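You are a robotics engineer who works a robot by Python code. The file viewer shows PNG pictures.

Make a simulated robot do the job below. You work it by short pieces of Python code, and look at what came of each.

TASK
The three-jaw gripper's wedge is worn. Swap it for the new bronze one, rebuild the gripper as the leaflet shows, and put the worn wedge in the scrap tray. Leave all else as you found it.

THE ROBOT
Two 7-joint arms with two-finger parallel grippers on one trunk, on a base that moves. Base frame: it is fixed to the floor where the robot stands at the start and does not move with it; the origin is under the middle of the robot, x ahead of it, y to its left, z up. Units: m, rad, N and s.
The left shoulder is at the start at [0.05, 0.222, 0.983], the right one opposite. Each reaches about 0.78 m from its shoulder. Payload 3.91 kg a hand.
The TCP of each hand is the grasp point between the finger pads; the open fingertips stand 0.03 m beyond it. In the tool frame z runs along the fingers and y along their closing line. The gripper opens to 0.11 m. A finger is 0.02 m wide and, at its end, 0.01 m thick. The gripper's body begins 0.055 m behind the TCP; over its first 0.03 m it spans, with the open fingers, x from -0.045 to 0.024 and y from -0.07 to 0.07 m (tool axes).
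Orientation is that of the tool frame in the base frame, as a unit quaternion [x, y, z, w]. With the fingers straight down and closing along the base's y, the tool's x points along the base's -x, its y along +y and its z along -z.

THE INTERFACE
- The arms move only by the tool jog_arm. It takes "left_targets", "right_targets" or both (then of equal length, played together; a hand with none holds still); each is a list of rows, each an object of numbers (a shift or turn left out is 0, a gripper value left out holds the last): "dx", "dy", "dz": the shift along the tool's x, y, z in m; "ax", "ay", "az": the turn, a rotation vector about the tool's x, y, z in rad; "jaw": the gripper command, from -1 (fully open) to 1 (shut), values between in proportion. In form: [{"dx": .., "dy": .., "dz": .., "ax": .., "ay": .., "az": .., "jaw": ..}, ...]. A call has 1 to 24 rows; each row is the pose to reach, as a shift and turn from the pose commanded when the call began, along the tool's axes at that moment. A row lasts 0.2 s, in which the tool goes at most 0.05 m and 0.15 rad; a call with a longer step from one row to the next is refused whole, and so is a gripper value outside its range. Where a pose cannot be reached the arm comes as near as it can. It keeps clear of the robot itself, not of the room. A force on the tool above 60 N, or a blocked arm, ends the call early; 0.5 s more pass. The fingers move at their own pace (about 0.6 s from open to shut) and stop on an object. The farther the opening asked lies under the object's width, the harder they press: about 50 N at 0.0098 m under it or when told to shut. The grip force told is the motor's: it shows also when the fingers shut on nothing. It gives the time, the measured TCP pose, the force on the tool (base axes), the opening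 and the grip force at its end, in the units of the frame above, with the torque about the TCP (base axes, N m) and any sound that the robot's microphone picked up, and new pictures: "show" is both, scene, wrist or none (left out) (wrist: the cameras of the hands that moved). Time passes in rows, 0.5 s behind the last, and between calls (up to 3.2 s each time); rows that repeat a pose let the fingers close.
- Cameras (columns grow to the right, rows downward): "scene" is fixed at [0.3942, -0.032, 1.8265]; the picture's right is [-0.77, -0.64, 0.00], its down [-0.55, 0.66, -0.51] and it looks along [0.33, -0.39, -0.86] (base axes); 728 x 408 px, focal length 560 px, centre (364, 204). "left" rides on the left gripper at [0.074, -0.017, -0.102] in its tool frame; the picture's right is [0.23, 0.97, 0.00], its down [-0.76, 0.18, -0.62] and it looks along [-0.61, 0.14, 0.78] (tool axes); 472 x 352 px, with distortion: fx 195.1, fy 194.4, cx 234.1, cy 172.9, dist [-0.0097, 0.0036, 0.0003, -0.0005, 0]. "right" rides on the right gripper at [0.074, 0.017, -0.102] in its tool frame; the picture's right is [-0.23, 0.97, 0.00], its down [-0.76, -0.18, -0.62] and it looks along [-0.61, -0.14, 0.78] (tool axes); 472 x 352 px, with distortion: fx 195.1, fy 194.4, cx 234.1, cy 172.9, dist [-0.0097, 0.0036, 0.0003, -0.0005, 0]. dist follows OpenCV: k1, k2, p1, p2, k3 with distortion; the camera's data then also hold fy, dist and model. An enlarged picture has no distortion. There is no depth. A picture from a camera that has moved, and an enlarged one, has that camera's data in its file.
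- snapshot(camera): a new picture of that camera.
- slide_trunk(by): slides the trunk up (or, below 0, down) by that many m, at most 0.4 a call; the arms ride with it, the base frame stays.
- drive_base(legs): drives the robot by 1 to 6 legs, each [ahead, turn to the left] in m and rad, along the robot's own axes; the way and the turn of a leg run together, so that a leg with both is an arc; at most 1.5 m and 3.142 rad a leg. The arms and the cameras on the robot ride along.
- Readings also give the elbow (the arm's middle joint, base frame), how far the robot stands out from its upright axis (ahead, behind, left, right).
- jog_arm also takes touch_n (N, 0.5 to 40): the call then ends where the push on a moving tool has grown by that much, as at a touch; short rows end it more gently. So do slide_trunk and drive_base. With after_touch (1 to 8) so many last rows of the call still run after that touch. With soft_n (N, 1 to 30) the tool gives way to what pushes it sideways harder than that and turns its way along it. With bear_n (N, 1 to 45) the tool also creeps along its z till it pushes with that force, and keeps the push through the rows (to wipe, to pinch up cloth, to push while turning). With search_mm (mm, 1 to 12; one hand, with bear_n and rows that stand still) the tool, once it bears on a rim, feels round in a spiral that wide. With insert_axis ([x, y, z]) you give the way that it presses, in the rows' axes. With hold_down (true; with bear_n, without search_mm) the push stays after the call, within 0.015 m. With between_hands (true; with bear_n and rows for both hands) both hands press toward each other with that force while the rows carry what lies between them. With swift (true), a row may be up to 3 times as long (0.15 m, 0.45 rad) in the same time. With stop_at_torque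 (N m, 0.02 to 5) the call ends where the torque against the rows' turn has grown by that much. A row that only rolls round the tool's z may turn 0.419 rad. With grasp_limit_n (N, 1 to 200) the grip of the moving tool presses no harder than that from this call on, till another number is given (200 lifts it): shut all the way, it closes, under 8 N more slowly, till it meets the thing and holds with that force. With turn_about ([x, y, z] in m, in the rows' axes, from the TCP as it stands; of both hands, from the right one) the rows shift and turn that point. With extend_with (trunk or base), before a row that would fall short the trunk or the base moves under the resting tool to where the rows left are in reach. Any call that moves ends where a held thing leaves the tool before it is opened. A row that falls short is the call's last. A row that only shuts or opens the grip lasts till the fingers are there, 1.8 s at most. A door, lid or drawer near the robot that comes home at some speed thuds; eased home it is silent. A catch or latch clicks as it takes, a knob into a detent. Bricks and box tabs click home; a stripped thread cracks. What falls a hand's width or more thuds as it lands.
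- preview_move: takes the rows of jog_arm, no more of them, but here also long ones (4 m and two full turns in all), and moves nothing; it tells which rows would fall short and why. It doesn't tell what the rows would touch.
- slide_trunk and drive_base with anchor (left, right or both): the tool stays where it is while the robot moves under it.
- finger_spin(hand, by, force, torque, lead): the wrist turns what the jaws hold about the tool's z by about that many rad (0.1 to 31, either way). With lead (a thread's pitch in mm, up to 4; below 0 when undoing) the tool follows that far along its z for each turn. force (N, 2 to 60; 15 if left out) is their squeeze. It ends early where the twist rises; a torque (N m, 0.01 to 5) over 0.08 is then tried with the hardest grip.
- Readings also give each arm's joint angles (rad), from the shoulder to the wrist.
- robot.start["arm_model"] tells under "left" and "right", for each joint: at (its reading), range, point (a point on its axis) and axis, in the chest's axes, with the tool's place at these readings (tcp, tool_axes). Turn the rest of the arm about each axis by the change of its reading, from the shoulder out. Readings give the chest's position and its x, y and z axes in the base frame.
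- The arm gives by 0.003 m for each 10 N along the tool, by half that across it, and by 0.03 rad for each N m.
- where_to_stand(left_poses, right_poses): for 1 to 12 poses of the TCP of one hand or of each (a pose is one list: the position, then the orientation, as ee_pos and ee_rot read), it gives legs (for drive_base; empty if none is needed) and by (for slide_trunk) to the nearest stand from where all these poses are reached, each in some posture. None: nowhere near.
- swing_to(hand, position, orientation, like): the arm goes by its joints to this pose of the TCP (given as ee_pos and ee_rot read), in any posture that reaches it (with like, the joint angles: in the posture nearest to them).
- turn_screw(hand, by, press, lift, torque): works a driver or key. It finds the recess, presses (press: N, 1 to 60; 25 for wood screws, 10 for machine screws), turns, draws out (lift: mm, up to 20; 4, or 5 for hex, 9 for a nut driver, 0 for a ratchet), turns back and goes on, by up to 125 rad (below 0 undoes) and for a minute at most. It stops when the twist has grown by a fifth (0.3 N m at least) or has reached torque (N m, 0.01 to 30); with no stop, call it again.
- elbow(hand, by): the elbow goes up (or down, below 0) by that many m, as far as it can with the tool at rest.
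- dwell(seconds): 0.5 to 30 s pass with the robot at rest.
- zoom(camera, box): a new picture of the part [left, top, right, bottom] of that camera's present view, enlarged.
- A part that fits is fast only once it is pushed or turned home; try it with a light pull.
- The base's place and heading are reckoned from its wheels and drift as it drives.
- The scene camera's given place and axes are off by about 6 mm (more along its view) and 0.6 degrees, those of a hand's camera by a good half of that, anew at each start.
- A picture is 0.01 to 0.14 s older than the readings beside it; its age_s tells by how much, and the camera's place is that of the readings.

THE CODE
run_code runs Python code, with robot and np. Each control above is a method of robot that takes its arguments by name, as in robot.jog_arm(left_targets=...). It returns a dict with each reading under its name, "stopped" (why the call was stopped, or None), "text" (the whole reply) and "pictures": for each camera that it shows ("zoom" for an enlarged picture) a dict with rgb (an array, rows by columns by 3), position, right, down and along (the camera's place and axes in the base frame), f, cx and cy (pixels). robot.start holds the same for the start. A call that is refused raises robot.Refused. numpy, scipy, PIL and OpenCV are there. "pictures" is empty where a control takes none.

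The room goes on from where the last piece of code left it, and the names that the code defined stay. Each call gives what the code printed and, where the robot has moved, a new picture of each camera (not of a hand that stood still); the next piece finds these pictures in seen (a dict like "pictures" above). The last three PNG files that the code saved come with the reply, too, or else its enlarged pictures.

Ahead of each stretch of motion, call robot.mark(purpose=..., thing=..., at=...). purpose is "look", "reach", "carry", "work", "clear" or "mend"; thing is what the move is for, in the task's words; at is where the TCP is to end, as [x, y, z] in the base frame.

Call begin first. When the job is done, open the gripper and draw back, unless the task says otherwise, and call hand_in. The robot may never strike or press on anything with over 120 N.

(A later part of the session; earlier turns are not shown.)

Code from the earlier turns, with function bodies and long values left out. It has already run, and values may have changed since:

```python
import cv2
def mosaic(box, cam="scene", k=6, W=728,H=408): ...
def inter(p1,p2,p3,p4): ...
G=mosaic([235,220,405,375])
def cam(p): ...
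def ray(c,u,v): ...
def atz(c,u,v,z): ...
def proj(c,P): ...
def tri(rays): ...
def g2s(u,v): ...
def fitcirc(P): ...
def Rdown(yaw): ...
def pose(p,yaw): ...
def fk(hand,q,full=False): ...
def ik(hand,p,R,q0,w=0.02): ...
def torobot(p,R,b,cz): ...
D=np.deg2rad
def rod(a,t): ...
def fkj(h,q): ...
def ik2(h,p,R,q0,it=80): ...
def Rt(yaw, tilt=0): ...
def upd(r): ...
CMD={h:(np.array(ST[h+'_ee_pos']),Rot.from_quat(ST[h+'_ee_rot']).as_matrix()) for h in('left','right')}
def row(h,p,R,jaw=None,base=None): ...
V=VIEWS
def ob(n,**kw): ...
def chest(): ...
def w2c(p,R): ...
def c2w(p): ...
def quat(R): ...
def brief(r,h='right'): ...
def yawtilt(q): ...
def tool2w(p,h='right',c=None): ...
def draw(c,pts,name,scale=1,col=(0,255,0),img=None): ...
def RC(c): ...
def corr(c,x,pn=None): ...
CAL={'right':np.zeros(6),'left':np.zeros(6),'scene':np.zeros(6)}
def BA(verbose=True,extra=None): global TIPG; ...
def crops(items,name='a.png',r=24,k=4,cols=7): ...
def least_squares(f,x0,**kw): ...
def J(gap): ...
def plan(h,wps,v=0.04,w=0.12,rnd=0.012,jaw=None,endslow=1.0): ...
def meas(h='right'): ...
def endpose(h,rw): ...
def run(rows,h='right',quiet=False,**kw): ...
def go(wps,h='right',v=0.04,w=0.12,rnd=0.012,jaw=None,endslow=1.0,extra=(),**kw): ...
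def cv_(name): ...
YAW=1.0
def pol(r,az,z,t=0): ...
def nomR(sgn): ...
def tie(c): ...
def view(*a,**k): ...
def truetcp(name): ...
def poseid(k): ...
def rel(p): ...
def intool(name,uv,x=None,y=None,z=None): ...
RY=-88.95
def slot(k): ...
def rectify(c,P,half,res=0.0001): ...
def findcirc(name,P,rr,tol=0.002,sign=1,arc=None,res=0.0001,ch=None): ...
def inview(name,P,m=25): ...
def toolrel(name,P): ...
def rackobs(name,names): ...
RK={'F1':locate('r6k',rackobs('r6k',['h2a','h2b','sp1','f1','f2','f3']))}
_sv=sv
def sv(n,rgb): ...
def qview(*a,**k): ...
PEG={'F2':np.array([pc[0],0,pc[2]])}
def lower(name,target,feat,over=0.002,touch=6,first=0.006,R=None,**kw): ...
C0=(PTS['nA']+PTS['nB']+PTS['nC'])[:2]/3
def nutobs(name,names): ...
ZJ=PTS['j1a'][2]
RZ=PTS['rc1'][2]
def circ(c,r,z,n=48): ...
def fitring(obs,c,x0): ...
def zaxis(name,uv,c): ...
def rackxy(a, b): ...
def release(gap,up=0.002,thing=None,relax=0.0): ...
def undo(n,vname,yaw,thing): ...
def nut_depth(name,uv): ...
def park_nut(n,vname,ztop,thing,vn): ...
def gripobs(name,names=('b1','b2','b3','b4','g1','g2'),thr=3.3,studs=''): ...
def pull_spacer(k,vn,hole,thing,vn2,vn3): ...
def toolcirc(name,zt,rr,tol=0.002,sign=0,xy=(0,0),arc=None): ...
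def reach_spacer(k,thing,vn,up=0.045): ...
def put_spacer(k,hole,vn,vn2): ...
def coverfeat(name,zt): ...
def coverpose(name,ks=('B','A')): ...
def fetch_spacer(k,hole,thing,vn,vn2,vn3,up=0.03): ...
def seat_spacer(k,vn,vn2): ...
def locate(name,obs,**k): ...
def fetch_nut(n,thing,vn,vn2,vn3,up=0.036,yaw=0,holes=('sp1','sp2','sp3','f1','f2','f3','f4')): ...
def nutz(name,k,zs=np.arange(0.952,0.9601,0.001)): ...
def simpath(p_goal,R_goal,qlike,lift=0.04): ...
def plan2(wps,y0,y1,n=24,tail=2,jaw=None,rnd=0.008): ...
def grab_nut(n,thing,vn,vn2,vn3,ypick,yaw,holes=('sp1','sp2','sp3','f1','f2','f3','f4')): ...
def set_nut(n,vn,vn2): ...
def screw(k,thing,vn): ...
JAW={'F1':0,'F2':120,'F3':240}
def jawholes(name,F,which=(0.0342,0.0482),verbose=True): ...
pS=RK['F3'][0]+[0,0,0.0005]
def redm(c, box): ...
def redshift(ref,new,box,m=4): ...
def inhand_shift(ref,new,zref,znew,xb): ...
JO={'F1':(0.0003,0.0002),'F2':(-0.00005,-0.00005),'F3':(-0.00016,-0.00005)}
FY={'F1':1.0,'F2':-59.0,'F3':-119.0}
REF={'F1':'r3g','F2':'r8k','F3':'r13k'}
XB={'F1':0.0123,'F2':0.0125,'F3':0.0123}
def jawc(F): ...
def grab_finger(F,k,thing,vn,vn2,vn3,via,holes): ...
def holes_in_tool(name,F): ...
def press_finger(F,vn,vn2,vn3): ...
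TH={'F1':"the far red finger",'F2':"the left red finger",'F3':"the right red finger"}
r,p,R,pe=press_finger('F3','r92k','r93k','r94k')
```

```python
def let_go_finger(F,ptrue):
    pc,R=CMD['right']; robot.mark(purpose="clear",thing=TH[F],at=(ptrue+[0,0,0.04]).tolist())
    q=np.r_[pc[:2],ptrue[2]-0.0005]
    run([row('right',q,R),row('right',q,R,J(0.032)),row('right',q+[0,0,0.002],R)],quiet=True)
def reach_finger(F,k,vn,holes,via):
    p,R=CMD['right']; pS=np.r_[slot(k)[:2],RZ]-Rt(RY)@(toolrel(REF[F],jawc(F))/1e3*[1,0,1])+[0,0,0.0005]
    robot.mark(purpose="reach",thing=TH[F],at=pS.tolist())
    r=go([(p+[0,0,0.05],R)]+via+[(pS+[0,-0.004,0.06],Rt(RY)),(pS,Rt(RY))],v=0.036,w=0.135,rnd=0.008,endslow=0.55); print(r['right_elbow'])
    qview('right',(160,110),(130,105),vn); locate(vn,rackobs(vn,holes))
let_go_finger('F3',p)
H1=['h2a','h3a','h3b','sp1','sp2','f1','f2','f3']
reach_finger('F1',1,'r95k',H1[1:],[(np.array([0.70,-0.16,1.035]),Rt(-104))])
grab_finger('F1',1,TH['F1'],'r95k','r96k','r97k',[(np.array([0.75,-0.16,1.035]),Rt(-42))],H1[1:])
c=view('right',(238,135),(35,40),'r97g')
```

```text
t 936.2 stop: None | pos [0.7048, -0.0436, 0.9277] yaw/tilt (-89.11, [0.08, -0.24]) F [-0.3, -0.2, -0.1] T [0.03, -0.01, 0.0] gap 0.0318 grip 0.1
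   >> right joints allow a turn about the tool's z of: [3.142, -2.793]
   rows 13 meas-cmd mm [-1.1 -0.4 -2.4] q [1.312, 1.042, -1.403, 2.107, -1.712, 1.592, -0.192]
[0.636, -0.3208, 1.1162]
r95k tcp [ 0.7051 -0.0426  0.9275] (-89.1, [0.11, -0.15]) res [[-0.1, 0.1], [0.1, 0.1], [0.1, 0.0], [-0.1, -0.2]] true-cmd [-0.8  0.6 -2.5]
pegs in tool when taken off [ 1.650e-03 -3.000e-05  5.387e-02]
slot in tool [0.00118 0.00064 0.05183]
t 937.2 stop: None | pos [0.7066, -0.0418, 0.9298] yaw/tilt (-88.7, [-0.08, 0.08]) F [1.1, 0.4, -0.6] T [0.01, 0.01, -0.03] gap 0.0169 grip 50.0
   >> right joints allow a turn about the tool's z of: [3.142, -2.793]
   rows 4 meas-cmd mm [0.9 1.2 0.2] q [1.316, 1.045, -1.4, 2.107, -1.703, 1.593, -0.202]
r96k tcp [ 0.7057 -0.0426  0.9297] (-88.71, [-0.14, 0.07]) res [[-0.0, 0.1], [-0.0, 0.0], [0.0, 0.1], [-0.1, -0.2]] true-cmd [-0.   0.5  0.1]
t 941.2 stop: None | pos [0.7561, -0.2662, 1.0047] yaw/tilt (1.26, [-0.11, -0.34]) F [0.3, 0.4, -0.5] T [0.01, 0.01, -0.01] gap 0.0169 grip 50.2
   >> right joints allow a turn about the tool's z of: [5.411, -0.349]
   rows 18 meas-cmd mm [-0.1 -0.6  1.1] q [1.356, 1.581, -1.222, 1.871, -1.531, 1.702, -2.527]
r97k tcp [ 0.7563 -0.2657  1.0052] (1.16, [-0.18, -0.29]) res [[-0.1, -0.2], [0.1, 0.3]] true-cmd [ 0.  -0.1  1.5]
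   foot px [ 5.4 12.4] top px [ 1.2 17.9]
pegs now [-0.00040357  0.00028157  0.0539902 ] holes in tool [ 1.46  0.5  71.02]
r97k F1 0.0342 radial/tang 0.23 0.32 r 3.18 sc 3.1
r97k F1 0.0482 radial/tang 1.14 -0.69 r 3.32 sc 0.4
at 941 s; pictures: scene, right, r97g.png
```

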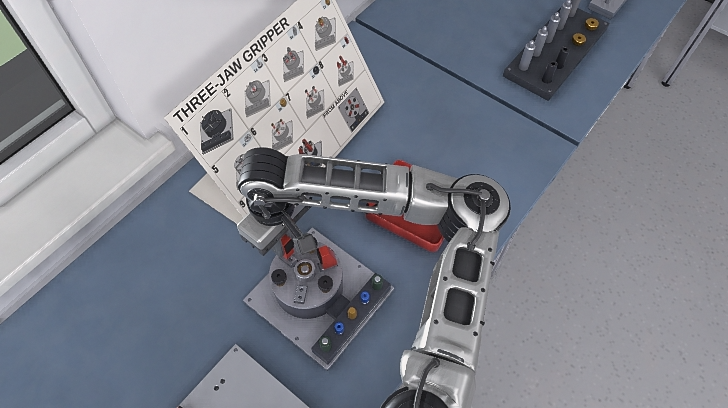

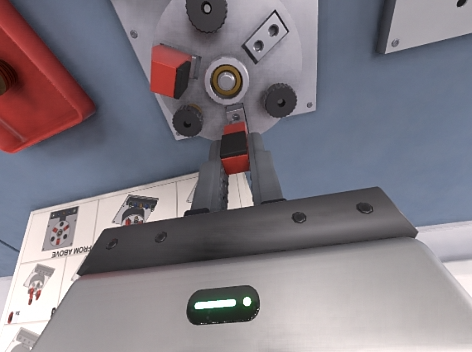

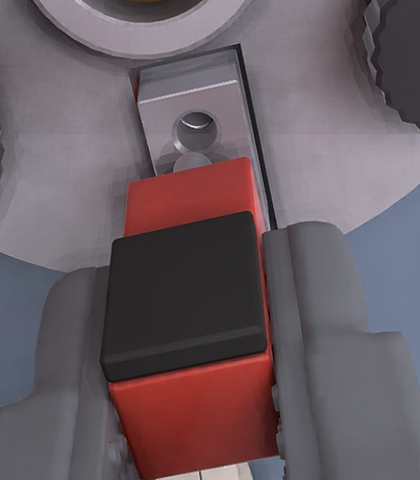

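```python
print('peg edge now',intool('r97g',(193,152),z=0.0625).round(4),'then',intool('r5h',(423,393),z=0.0625).round(4))
r,p,R,pe=press_finger('F1','r97k','r98k','r99k')
c=view('right',(238,135),(35,40),'r99g')
```

```text
peg edge now [0.0093 0.0002 0.0625] then [0.0112 0.0001 0.0625]
r97k F1 0.0342 radial/tang 0.23 0.32 r 3.18 sc 3.1
r97k F1 0.0482 radial/tang 1.14 -0.69 r 3.32 sc 0.4
t 941.9 stop: None | pos [0.7537, -0.2666, 0.9993] yaw/tilt (1.15, [0.23, 0.12]) F [0.1, 0.3, -0.9] T [0.01, 0.01, 0.02] gap 0.0169 grip 50.5
   >> right joints allow a turn about the tool's z of: [5.411, -0.349]
   rows 2 meas-cmd mm [-0.5 -0.8  0.2] q [1.342, 1.595, -1.232, 1.888, -1.532, 1.67, -2.524]
r98k tcp [ 0.7538 -0.2657  0.9989] (1.15, [0.2, 0.16]) res [[0.1, -0.1], [0.0, 0.1]] true-cmd [-0.3  0.1 -0.3]
r98k F1 0.0342 radial/tang 0.0 0.07 r 3.0 sc 1.6
r98k F1 0.0482 radial/tang -1.01 -0.58 r 3.02 sc 0.6
left over mm [  0.2   -0.35 -10.74]
t 944.3 stop: None | pos [0.7559, -0.2655, 0.9859] yaw/tilt (1.15, [0.34, 0.0]) F [0.8, -0.3, 16.4] T [-0.08, 0.22, 0.06] gap 0.0169 grip 49.6
   >> right joints allow a turn about the tool's z of: [5.411, -0.349]
   >> heard: snap
   rows 10 meas-cmd mm [1.9 0.5 6. ] q [1.314, 1.595, -1.25, 1.883, -1.546, 1.627, -2.529]
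r99k tcp [ 0.755  -0.2654  0.9863] (1.11, [0.21, 0.02]) res [[0.0, -0.1], [-0.1, 0.1]] true-cmd [1.  0.6 6.5]
   foot px [ 3.8 12.7] top px [ 0.9 17.9]
above seat mm -1.79 [-2.05659467e-03  8.13654997e-05]
at 944 s; pictures: scene, right, r99g.png
```

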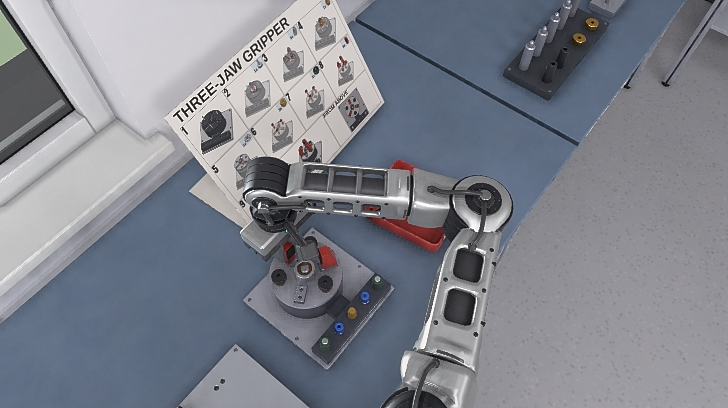

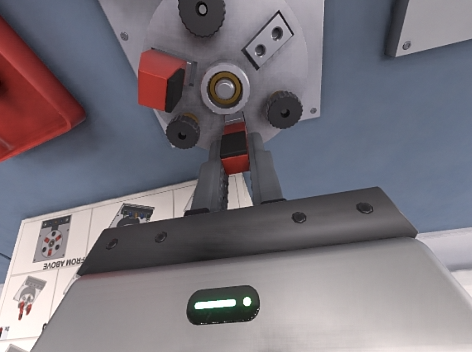

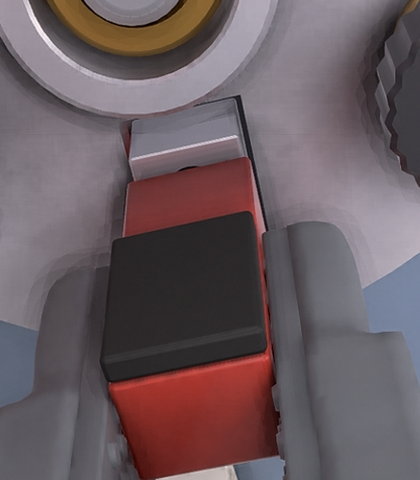

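```python
let_go_finger('F1',p)
H2=['h3a','h3b','sp1','sp2','sp3','f2','f3','f4']
reach_finger('F2',2,'r100k',H2,[(np.array([0.735,-0.13,1.035]),Rt(-48))])
_run=run
def run(rows,*a,**k):
    if len(rows)==4 and rows[0].get('jaw') is not None and rows[1].get('jaw')==1.0: rows=[rows[0],rows[0],rows[1],rows[2]]
    return _run(rows,*a,**k)
grab_finger('F2',2,TH['F2'],'r100k','r101k','r102k',[(np.array([0.695,-0.13,1.03]),Rt(-70))],H2)
c=view('right',(238,135),(35,45),'r102g')
```

```text
t 949.3 stop: None | pos [0.7061, 0.0335, 0.9313] yaw/tilt (-89.03, [0.0, 0.0]) F [-0.5, 0.0, 0.2] T [0.0, -0.03, 0.02] gap 0.0324 grip 0.1
   >> right joints allow a turn about the tool's z of: [3.142, -2.967]
   rows 17 meas-cmd mm [1.7 1.4 0.3] q [1.344, 0.777, -1.422, 1.976, -1.723, 1.621, -0.063]
[0.6704, -0.2539, 1.1086]
r100k tcp [0.7051 0.0338 0.9307] (-88.96, [-0.06, 0.03]) res [[0.1, -0.2], [-0.1, 0.2], [0.0, -0.2], [0.1, -0.0], [0.1, 0.0], [-0.1, -0.1], [-0.2, 0.0]] true-cmd [ 0.7  1.7 -0.3]
pegs in tool when taken off [ 0.00127 -0.00011  0.05485]
slot in tool [-0.00045 -0.00067  0.05505]
t 950.4 stop: None | pos [0.7044, 0.0312, 0.9305] yaw/tilt (-89.03, [0.0, 0.0]) F [-0.3, -0.1, 0.1] T [0.01, -0.02, 0.03] gap 0.0173 grip 50.3
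   >> right joints allow a turn about the tool's z of: [3.142, -2.967]
   rows 4 meas-cmd mm [-0.  -0.9 -0. ] q [1.342, 0.785, -1.422, 1.983, -1.723, 1.621, -0.065]
r101k tcp [0.7047 0.0315 0.9305] (-89.01, [-0.03, 0.09]) res [[0.1, 0.2], [-0.1, -0.2], [0.0, -0.1], [0.1, -0.0], [0.1, 0.0], [-0.1, 0.2], [-0.1, -0.0]] true-cmd [ 0.2 -0.6 -0. ]
t 953.7 stop: None | pos [0.6925, -0.2344, 1.0051] yaw/tilt (-58.98, [-0.3, 0.17]) F [-1.1, -0.1, -0.5] T [-0.04, -0.02, 0.01] gap 0.0173 grip 49.8
   >> right joints allow a turn about the tool's z of: [4.189, -1.571]
   rows 14 meas-cmd mm [-0.1 -2.1  0.6] q [1.358, 1.696, -1.222, 2.159, -1.466, 1.674, -1.297]
r102k tcp [ 0.6931 -0.2346  1.0048] (-58.97, [-0.34, 0.18]) res [[0.1, 0.0], [-0.3, 0.1], [0.2, 0.3], [0.0, -0.3]] true-cmd [ 0.5 -2.3  0.4]
   foot px [-0.1 -8.4] top px [-1.8 -6.6]
pegs now [0.00251674 0.00017133 0.05481176] holes in tool [ 3.14  1.   70.7 ]
r102k F2 0.0342 radial/tang -0.22 -1.33 r 3.32 sc 0.3
r102k F2 0.0482 radial/tang 0.16 0.08 r 3.0 sc 2.0
at 954 s; pictures: scene, right, r102g.png
```

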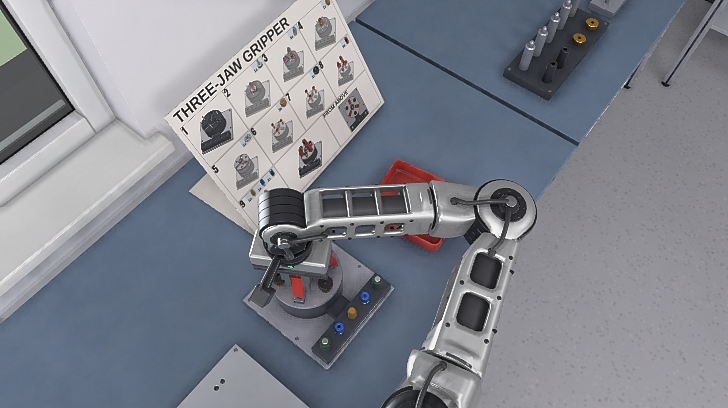

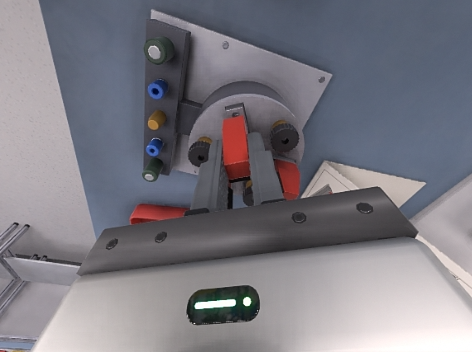

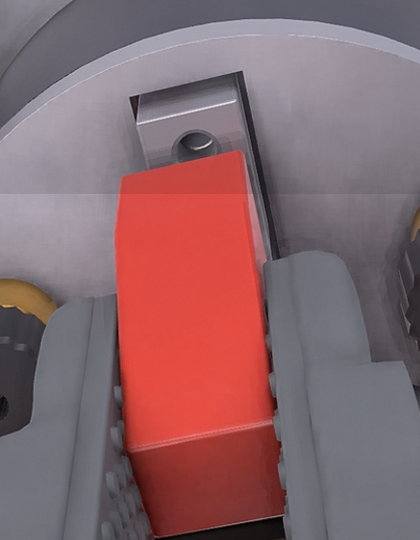

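```python
r,p,R,pe=press_finger('F2','r102k','r103k','r104k')
c=view('right',(238,135),(35,45),'r104g')
```

```text
r102k F2 0.0342 radial/tang -0.22 -1.33 r 3.32 sc 0.3
r102k F2 0.0482 radial/tang 0.16 0.08 r 3.0 sc 2.0
t 954.4 stop: None | pos [0.6932, -0.2332, 0.9994] yaw/tilt (-58.92, [-0.01, -0.26]) F [-0.5, -0.2, -0.6] T [0.0, 0.02, 0.01] gap 0.0173 grip 50.5
   >> right joints allow a turn about the tool's z of: [4.189, -1.571]
   rows 2 meas-cmd mm [ 0.1  0.3 -0.6] q [1.347, 1.693, -1.23, 2.169, -1.485, 1.656, -1.286]
r103k tcp [ 0.6935 -0.2327  0.9994] (-59.0, [-0.01, -0.24]) res [[0.2, -0.1], [-0.1, 0.1], [0.1, 0.2], [-0.0, -0.1]] true-cmd [ 0.4  0.8 -0.5]
r103k F2 0.0342 radial/tang -1.28 -0.34 r 3.0 sc 0.3
r103k F2 0.0482 radial/tang 0.21 -0.04 r 3.0 sc 1.0
left over mm [ -0.36  -0.57 -10.45]
t 956.6 stop: None | pos [0.6938, -0.2323, 0.9893] yaw/tilt (-58.92, [-0.06, -0.1]) F [0.0, -2.1, 17.3] T [0.13, 0.23, 0.03] gap 0.0173 grip 50.4
   >> right joints allow a turn about the tool's z of: [4.189, -1.571]
   >> heard: snap
   rows 10 meas-cmd mm [0.7 0.9 8.9] q [1.321, 1.7, -1.251, 2.169, -1.503, 1.614, -1.293]
r104k tcp [ 0.693  -0.233   0.9888] (-59.01, [0.02, -0.07]) res [[0.2, 0.0], [-0.1, 0.3], [0.3, -0.1], [-0.3, -0.1]] true-cmd [-0.1  0.3  8.4]
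   foot px [-0.1 -7.7] top px [-1.6 -6.3]
above seat mm -0.17 [0.00113955 0.00025873]
at 957 s; pictures: scene, right, r104g.png
```

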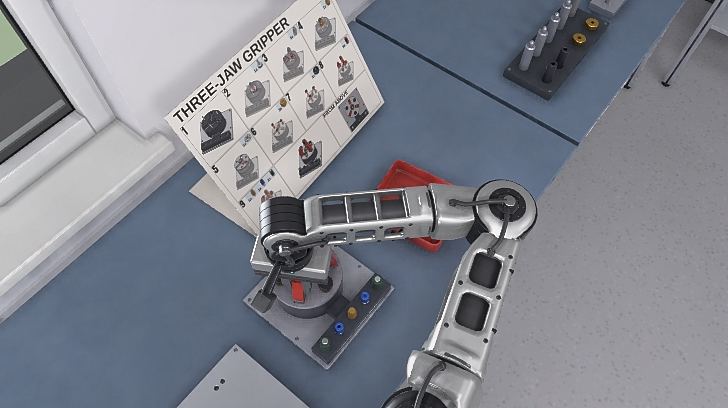

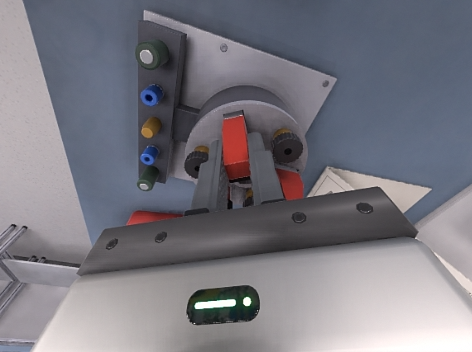

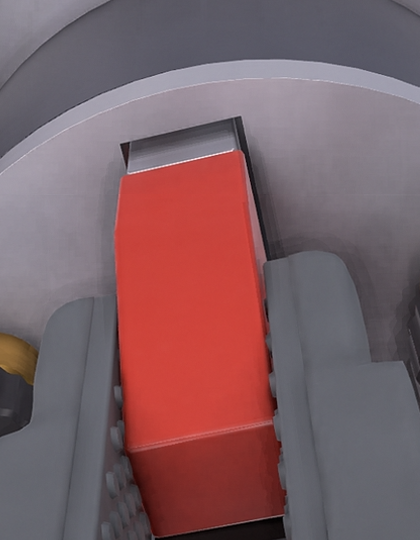

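```python
let_go_finger('F2',p)
p,R=CMD['right']; pe=np.array([0.63,-0.38,1.16])
robot.mark(purpose="clear",thing="the three-jaw gripper",at=pe.tolist())
r=go([(p+[0,0,0.07],R),(pe,Rt(-59))],v=0.036,rnd=0.012,jaw=(-1.0,0.35))
G2=mosaic([235,220,405,375]); _sv('G2.png',G2)
def shift(box):
    a=cv2.cvtColor(G,cv2.COLOR_RGB2GRAY).astype(np.float32); b=cv2.cvtColor(G2,cv2.COLOR_RGB2GRAY).astype(np.float32); x0,y0,x1,y1=box; m=12
    s=cv2.matchTemplate(b[y0-m:y1+m,x0-m:x1+m],a[y0:y1,x0:x1],cv2.TM_CCOEFF_NORMED); j,i=np.unravel_index(s.argmax(),s.shape); f=lambda a,b,c:0.5*(a-c)/(a-2*b+c)
    return round(float(i+f(*s[j,i-1:i+2])-m),1),round(float(j+f(*s[j-1:j+2,i])-m),1),round(float(s.max()),2)
for n,b in dict(bolt=(350,692,392,734),nutA=(490,325,595,440),nutB=(210,287,318,402),nutC=(400,90,500,203),F1=(250,115,370,265),F2=(338,312,440,495),F3=(487,148,618,298),boss=(355,230,490,325),coverrim=(330,495,520,545)).items(): print(n,shift(b))
print('px per mm of height',(proj(V['s0g'],[0.7,-0.27,0.955])-proj(V['s0g'],[0.7,-0.27,0.954])).round(2))
view('scene',(416,205),(55,50),'s105')
```

```text
t 960.0 stop: None | pos [0.6281, -0.3799, 1.1619] yaw/tilt (-58.98, [0.37, 0.19]) F [0.6, -0.2, 0.4] T [0.0, 0.03, -0.01] gap 0.1098 grip 0.2
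   >> right joints allow a turn about the tool's z of: [5.061, -1.047]
   rows 9 meas-cmd mm [-1.9  0.1  1.9] q [1.15, 2.108, -0.684, 1.861, -1.19, 1.983, -1.841]
bolt (0.0, 0.0, 0.99)
nutA (0.3, -0.2, 0.93)
nutB (-0.1, 0.1, 0.95)
nutC (-0.0, 0.1, 0.93)
F1 (-1.8, -0.0, 0.99)
F2 (-0.1, 0.6, 0.87)
F3 (-0.3, 0.5, 0.96)
boss (-1.7, 0.4, 0.9)
coverrim (-1.9, 0.7, 0.97)
px per mm of height [-0.26 -1.43]
at 960 s; pictures: scene, right, G2.png, s105.png
```

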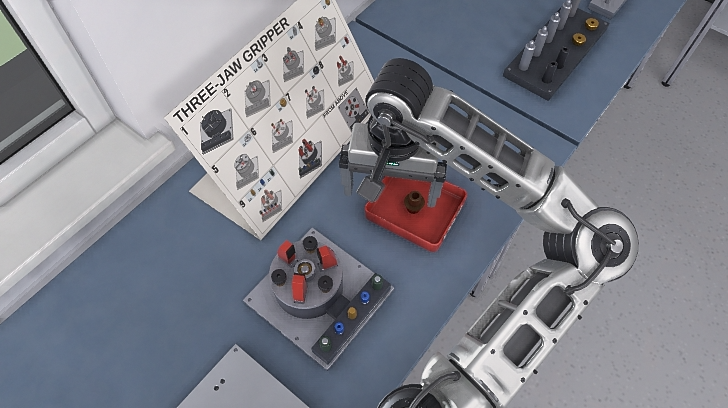

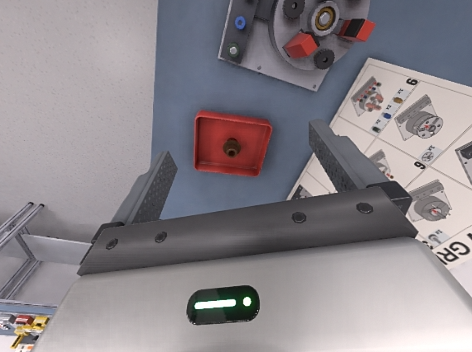

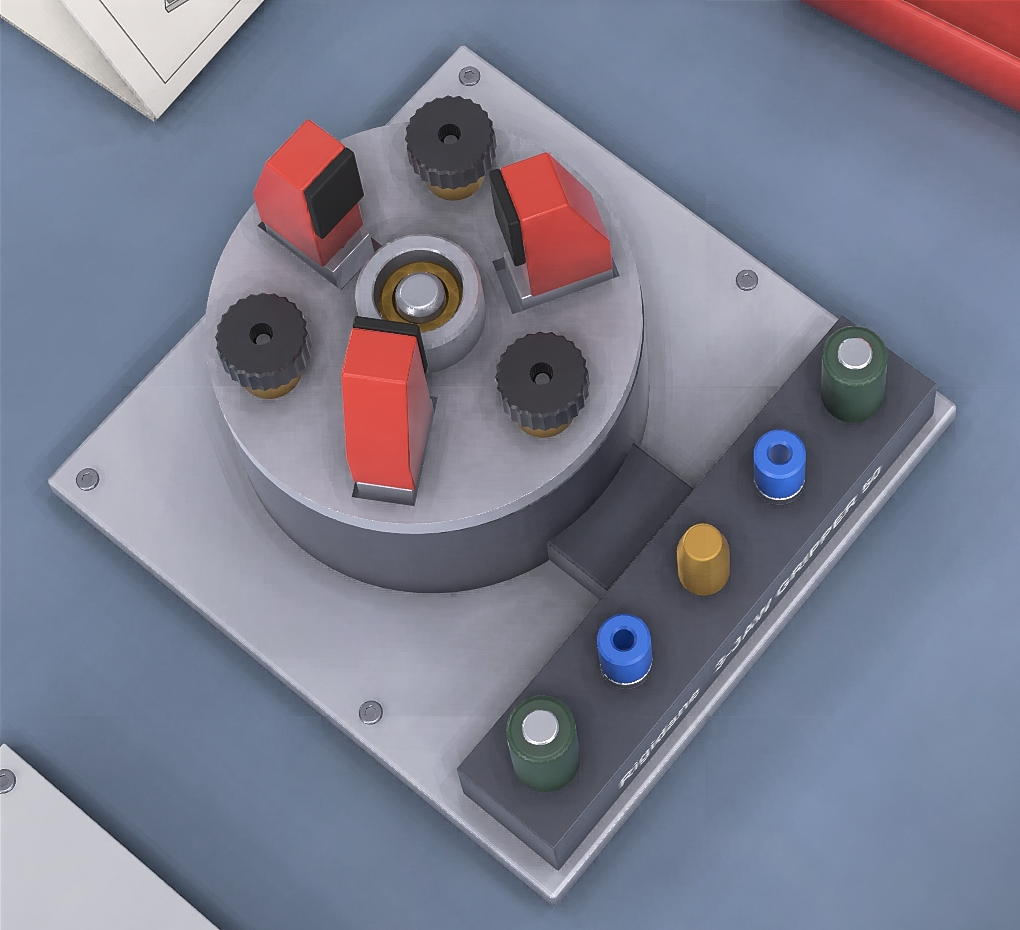

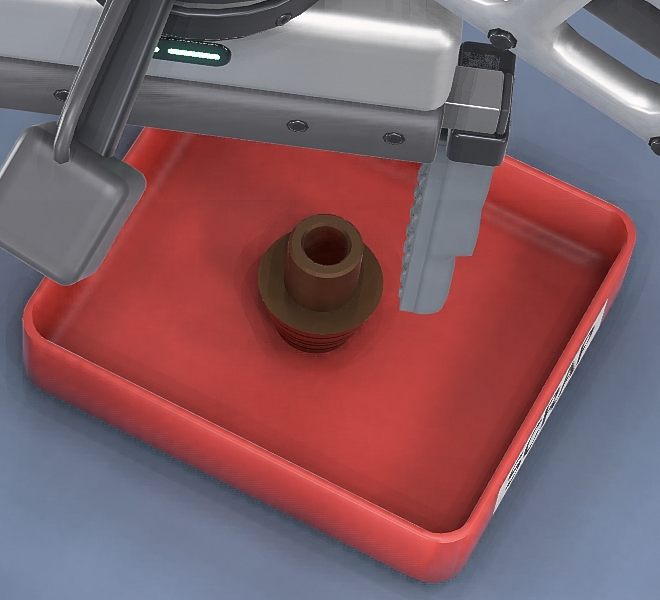

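```python
V['s106g']=dict(V['s0g'],rgb=G2)
def rodtop(vs):
    rays=[]
    for vk in vs:
        best=None
        for z in (0.944,0.946):
            uv,Q,rad,sc=findcirc(vk,np.r_[C0,z],(0.0047,0.0053),tol=0.001,sign=0)
            if best is None or sc>best[0]: best=(sc,uv,rad)
        rays.append(ray(cv_(vk),*best[1]))
    return tri(rays)
print('rod before',rodtop(['s0g','r26k','r14k','r24k','r23k','r41k']))
print('rod after ',rodtop(['s106g','r79k','r92k','r97k','r68k','r55k']))
a=cv2.resize(G[225:365,350:490],None,fx=3,fy=3,interpolation=cv2.INTER_CUBIC); b=cv2.resize(G2[225:365,350:490],None,fx=3,fy=3,interpolation=cv2.INTER_CUBIC)
def cr(vk):
    u,v=proj(cv_(vk),np.r_[C0,0.945]); return cv2.getRectSubPix(V[vk]['rgb'],(420,420),(float(u),float(v)))
_sv('a.png',np.vstack([np.hstack([a,b]),np.hstack([cr('r42k'),cr('r56k')])]))
```

```text
rod before (array([ 0.71324979, -0.26635231,  0.94667624]), [0.00018902722963963628, 0.00035434129656822656, 0.0005355018369143823, 0.0007116980484555374, 0.00010560030893400786, 0.00029099385723247107])
rod after  (array([ 0.71327241, -0.26573777,  0.94754306]), [0.0005760445005061529, 0.0002118066712970424, 0.0005632783999408633, 0.0004645363849163033, 0.0006651133287672451, 0.0003937752661786649])
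at 960 s; pictures: a.png
```

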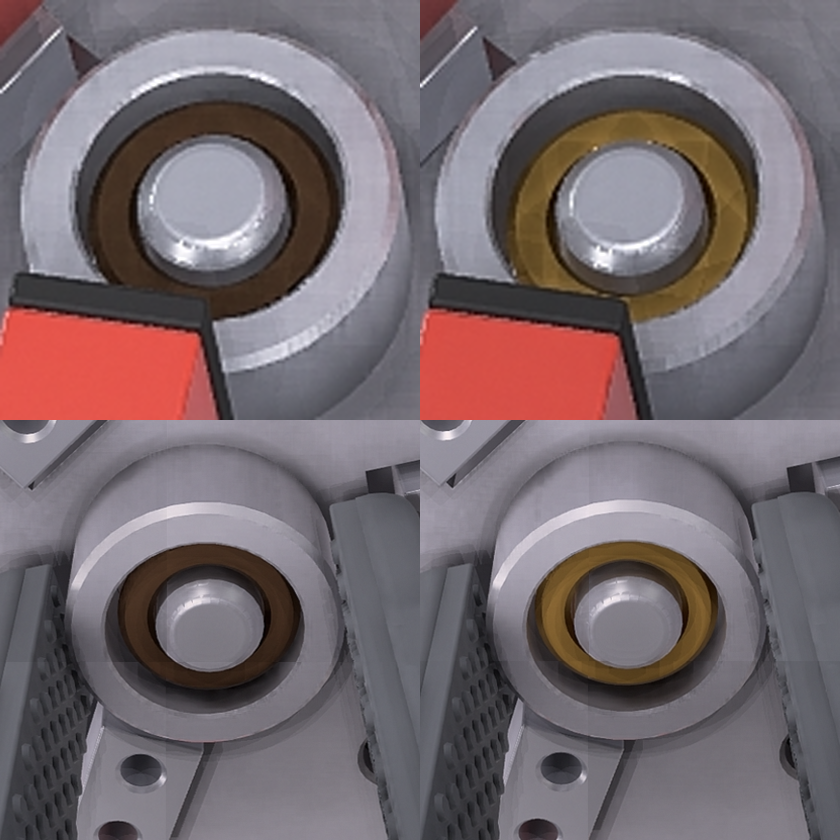

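Request:
hand_in()

```text
Handed in.
```

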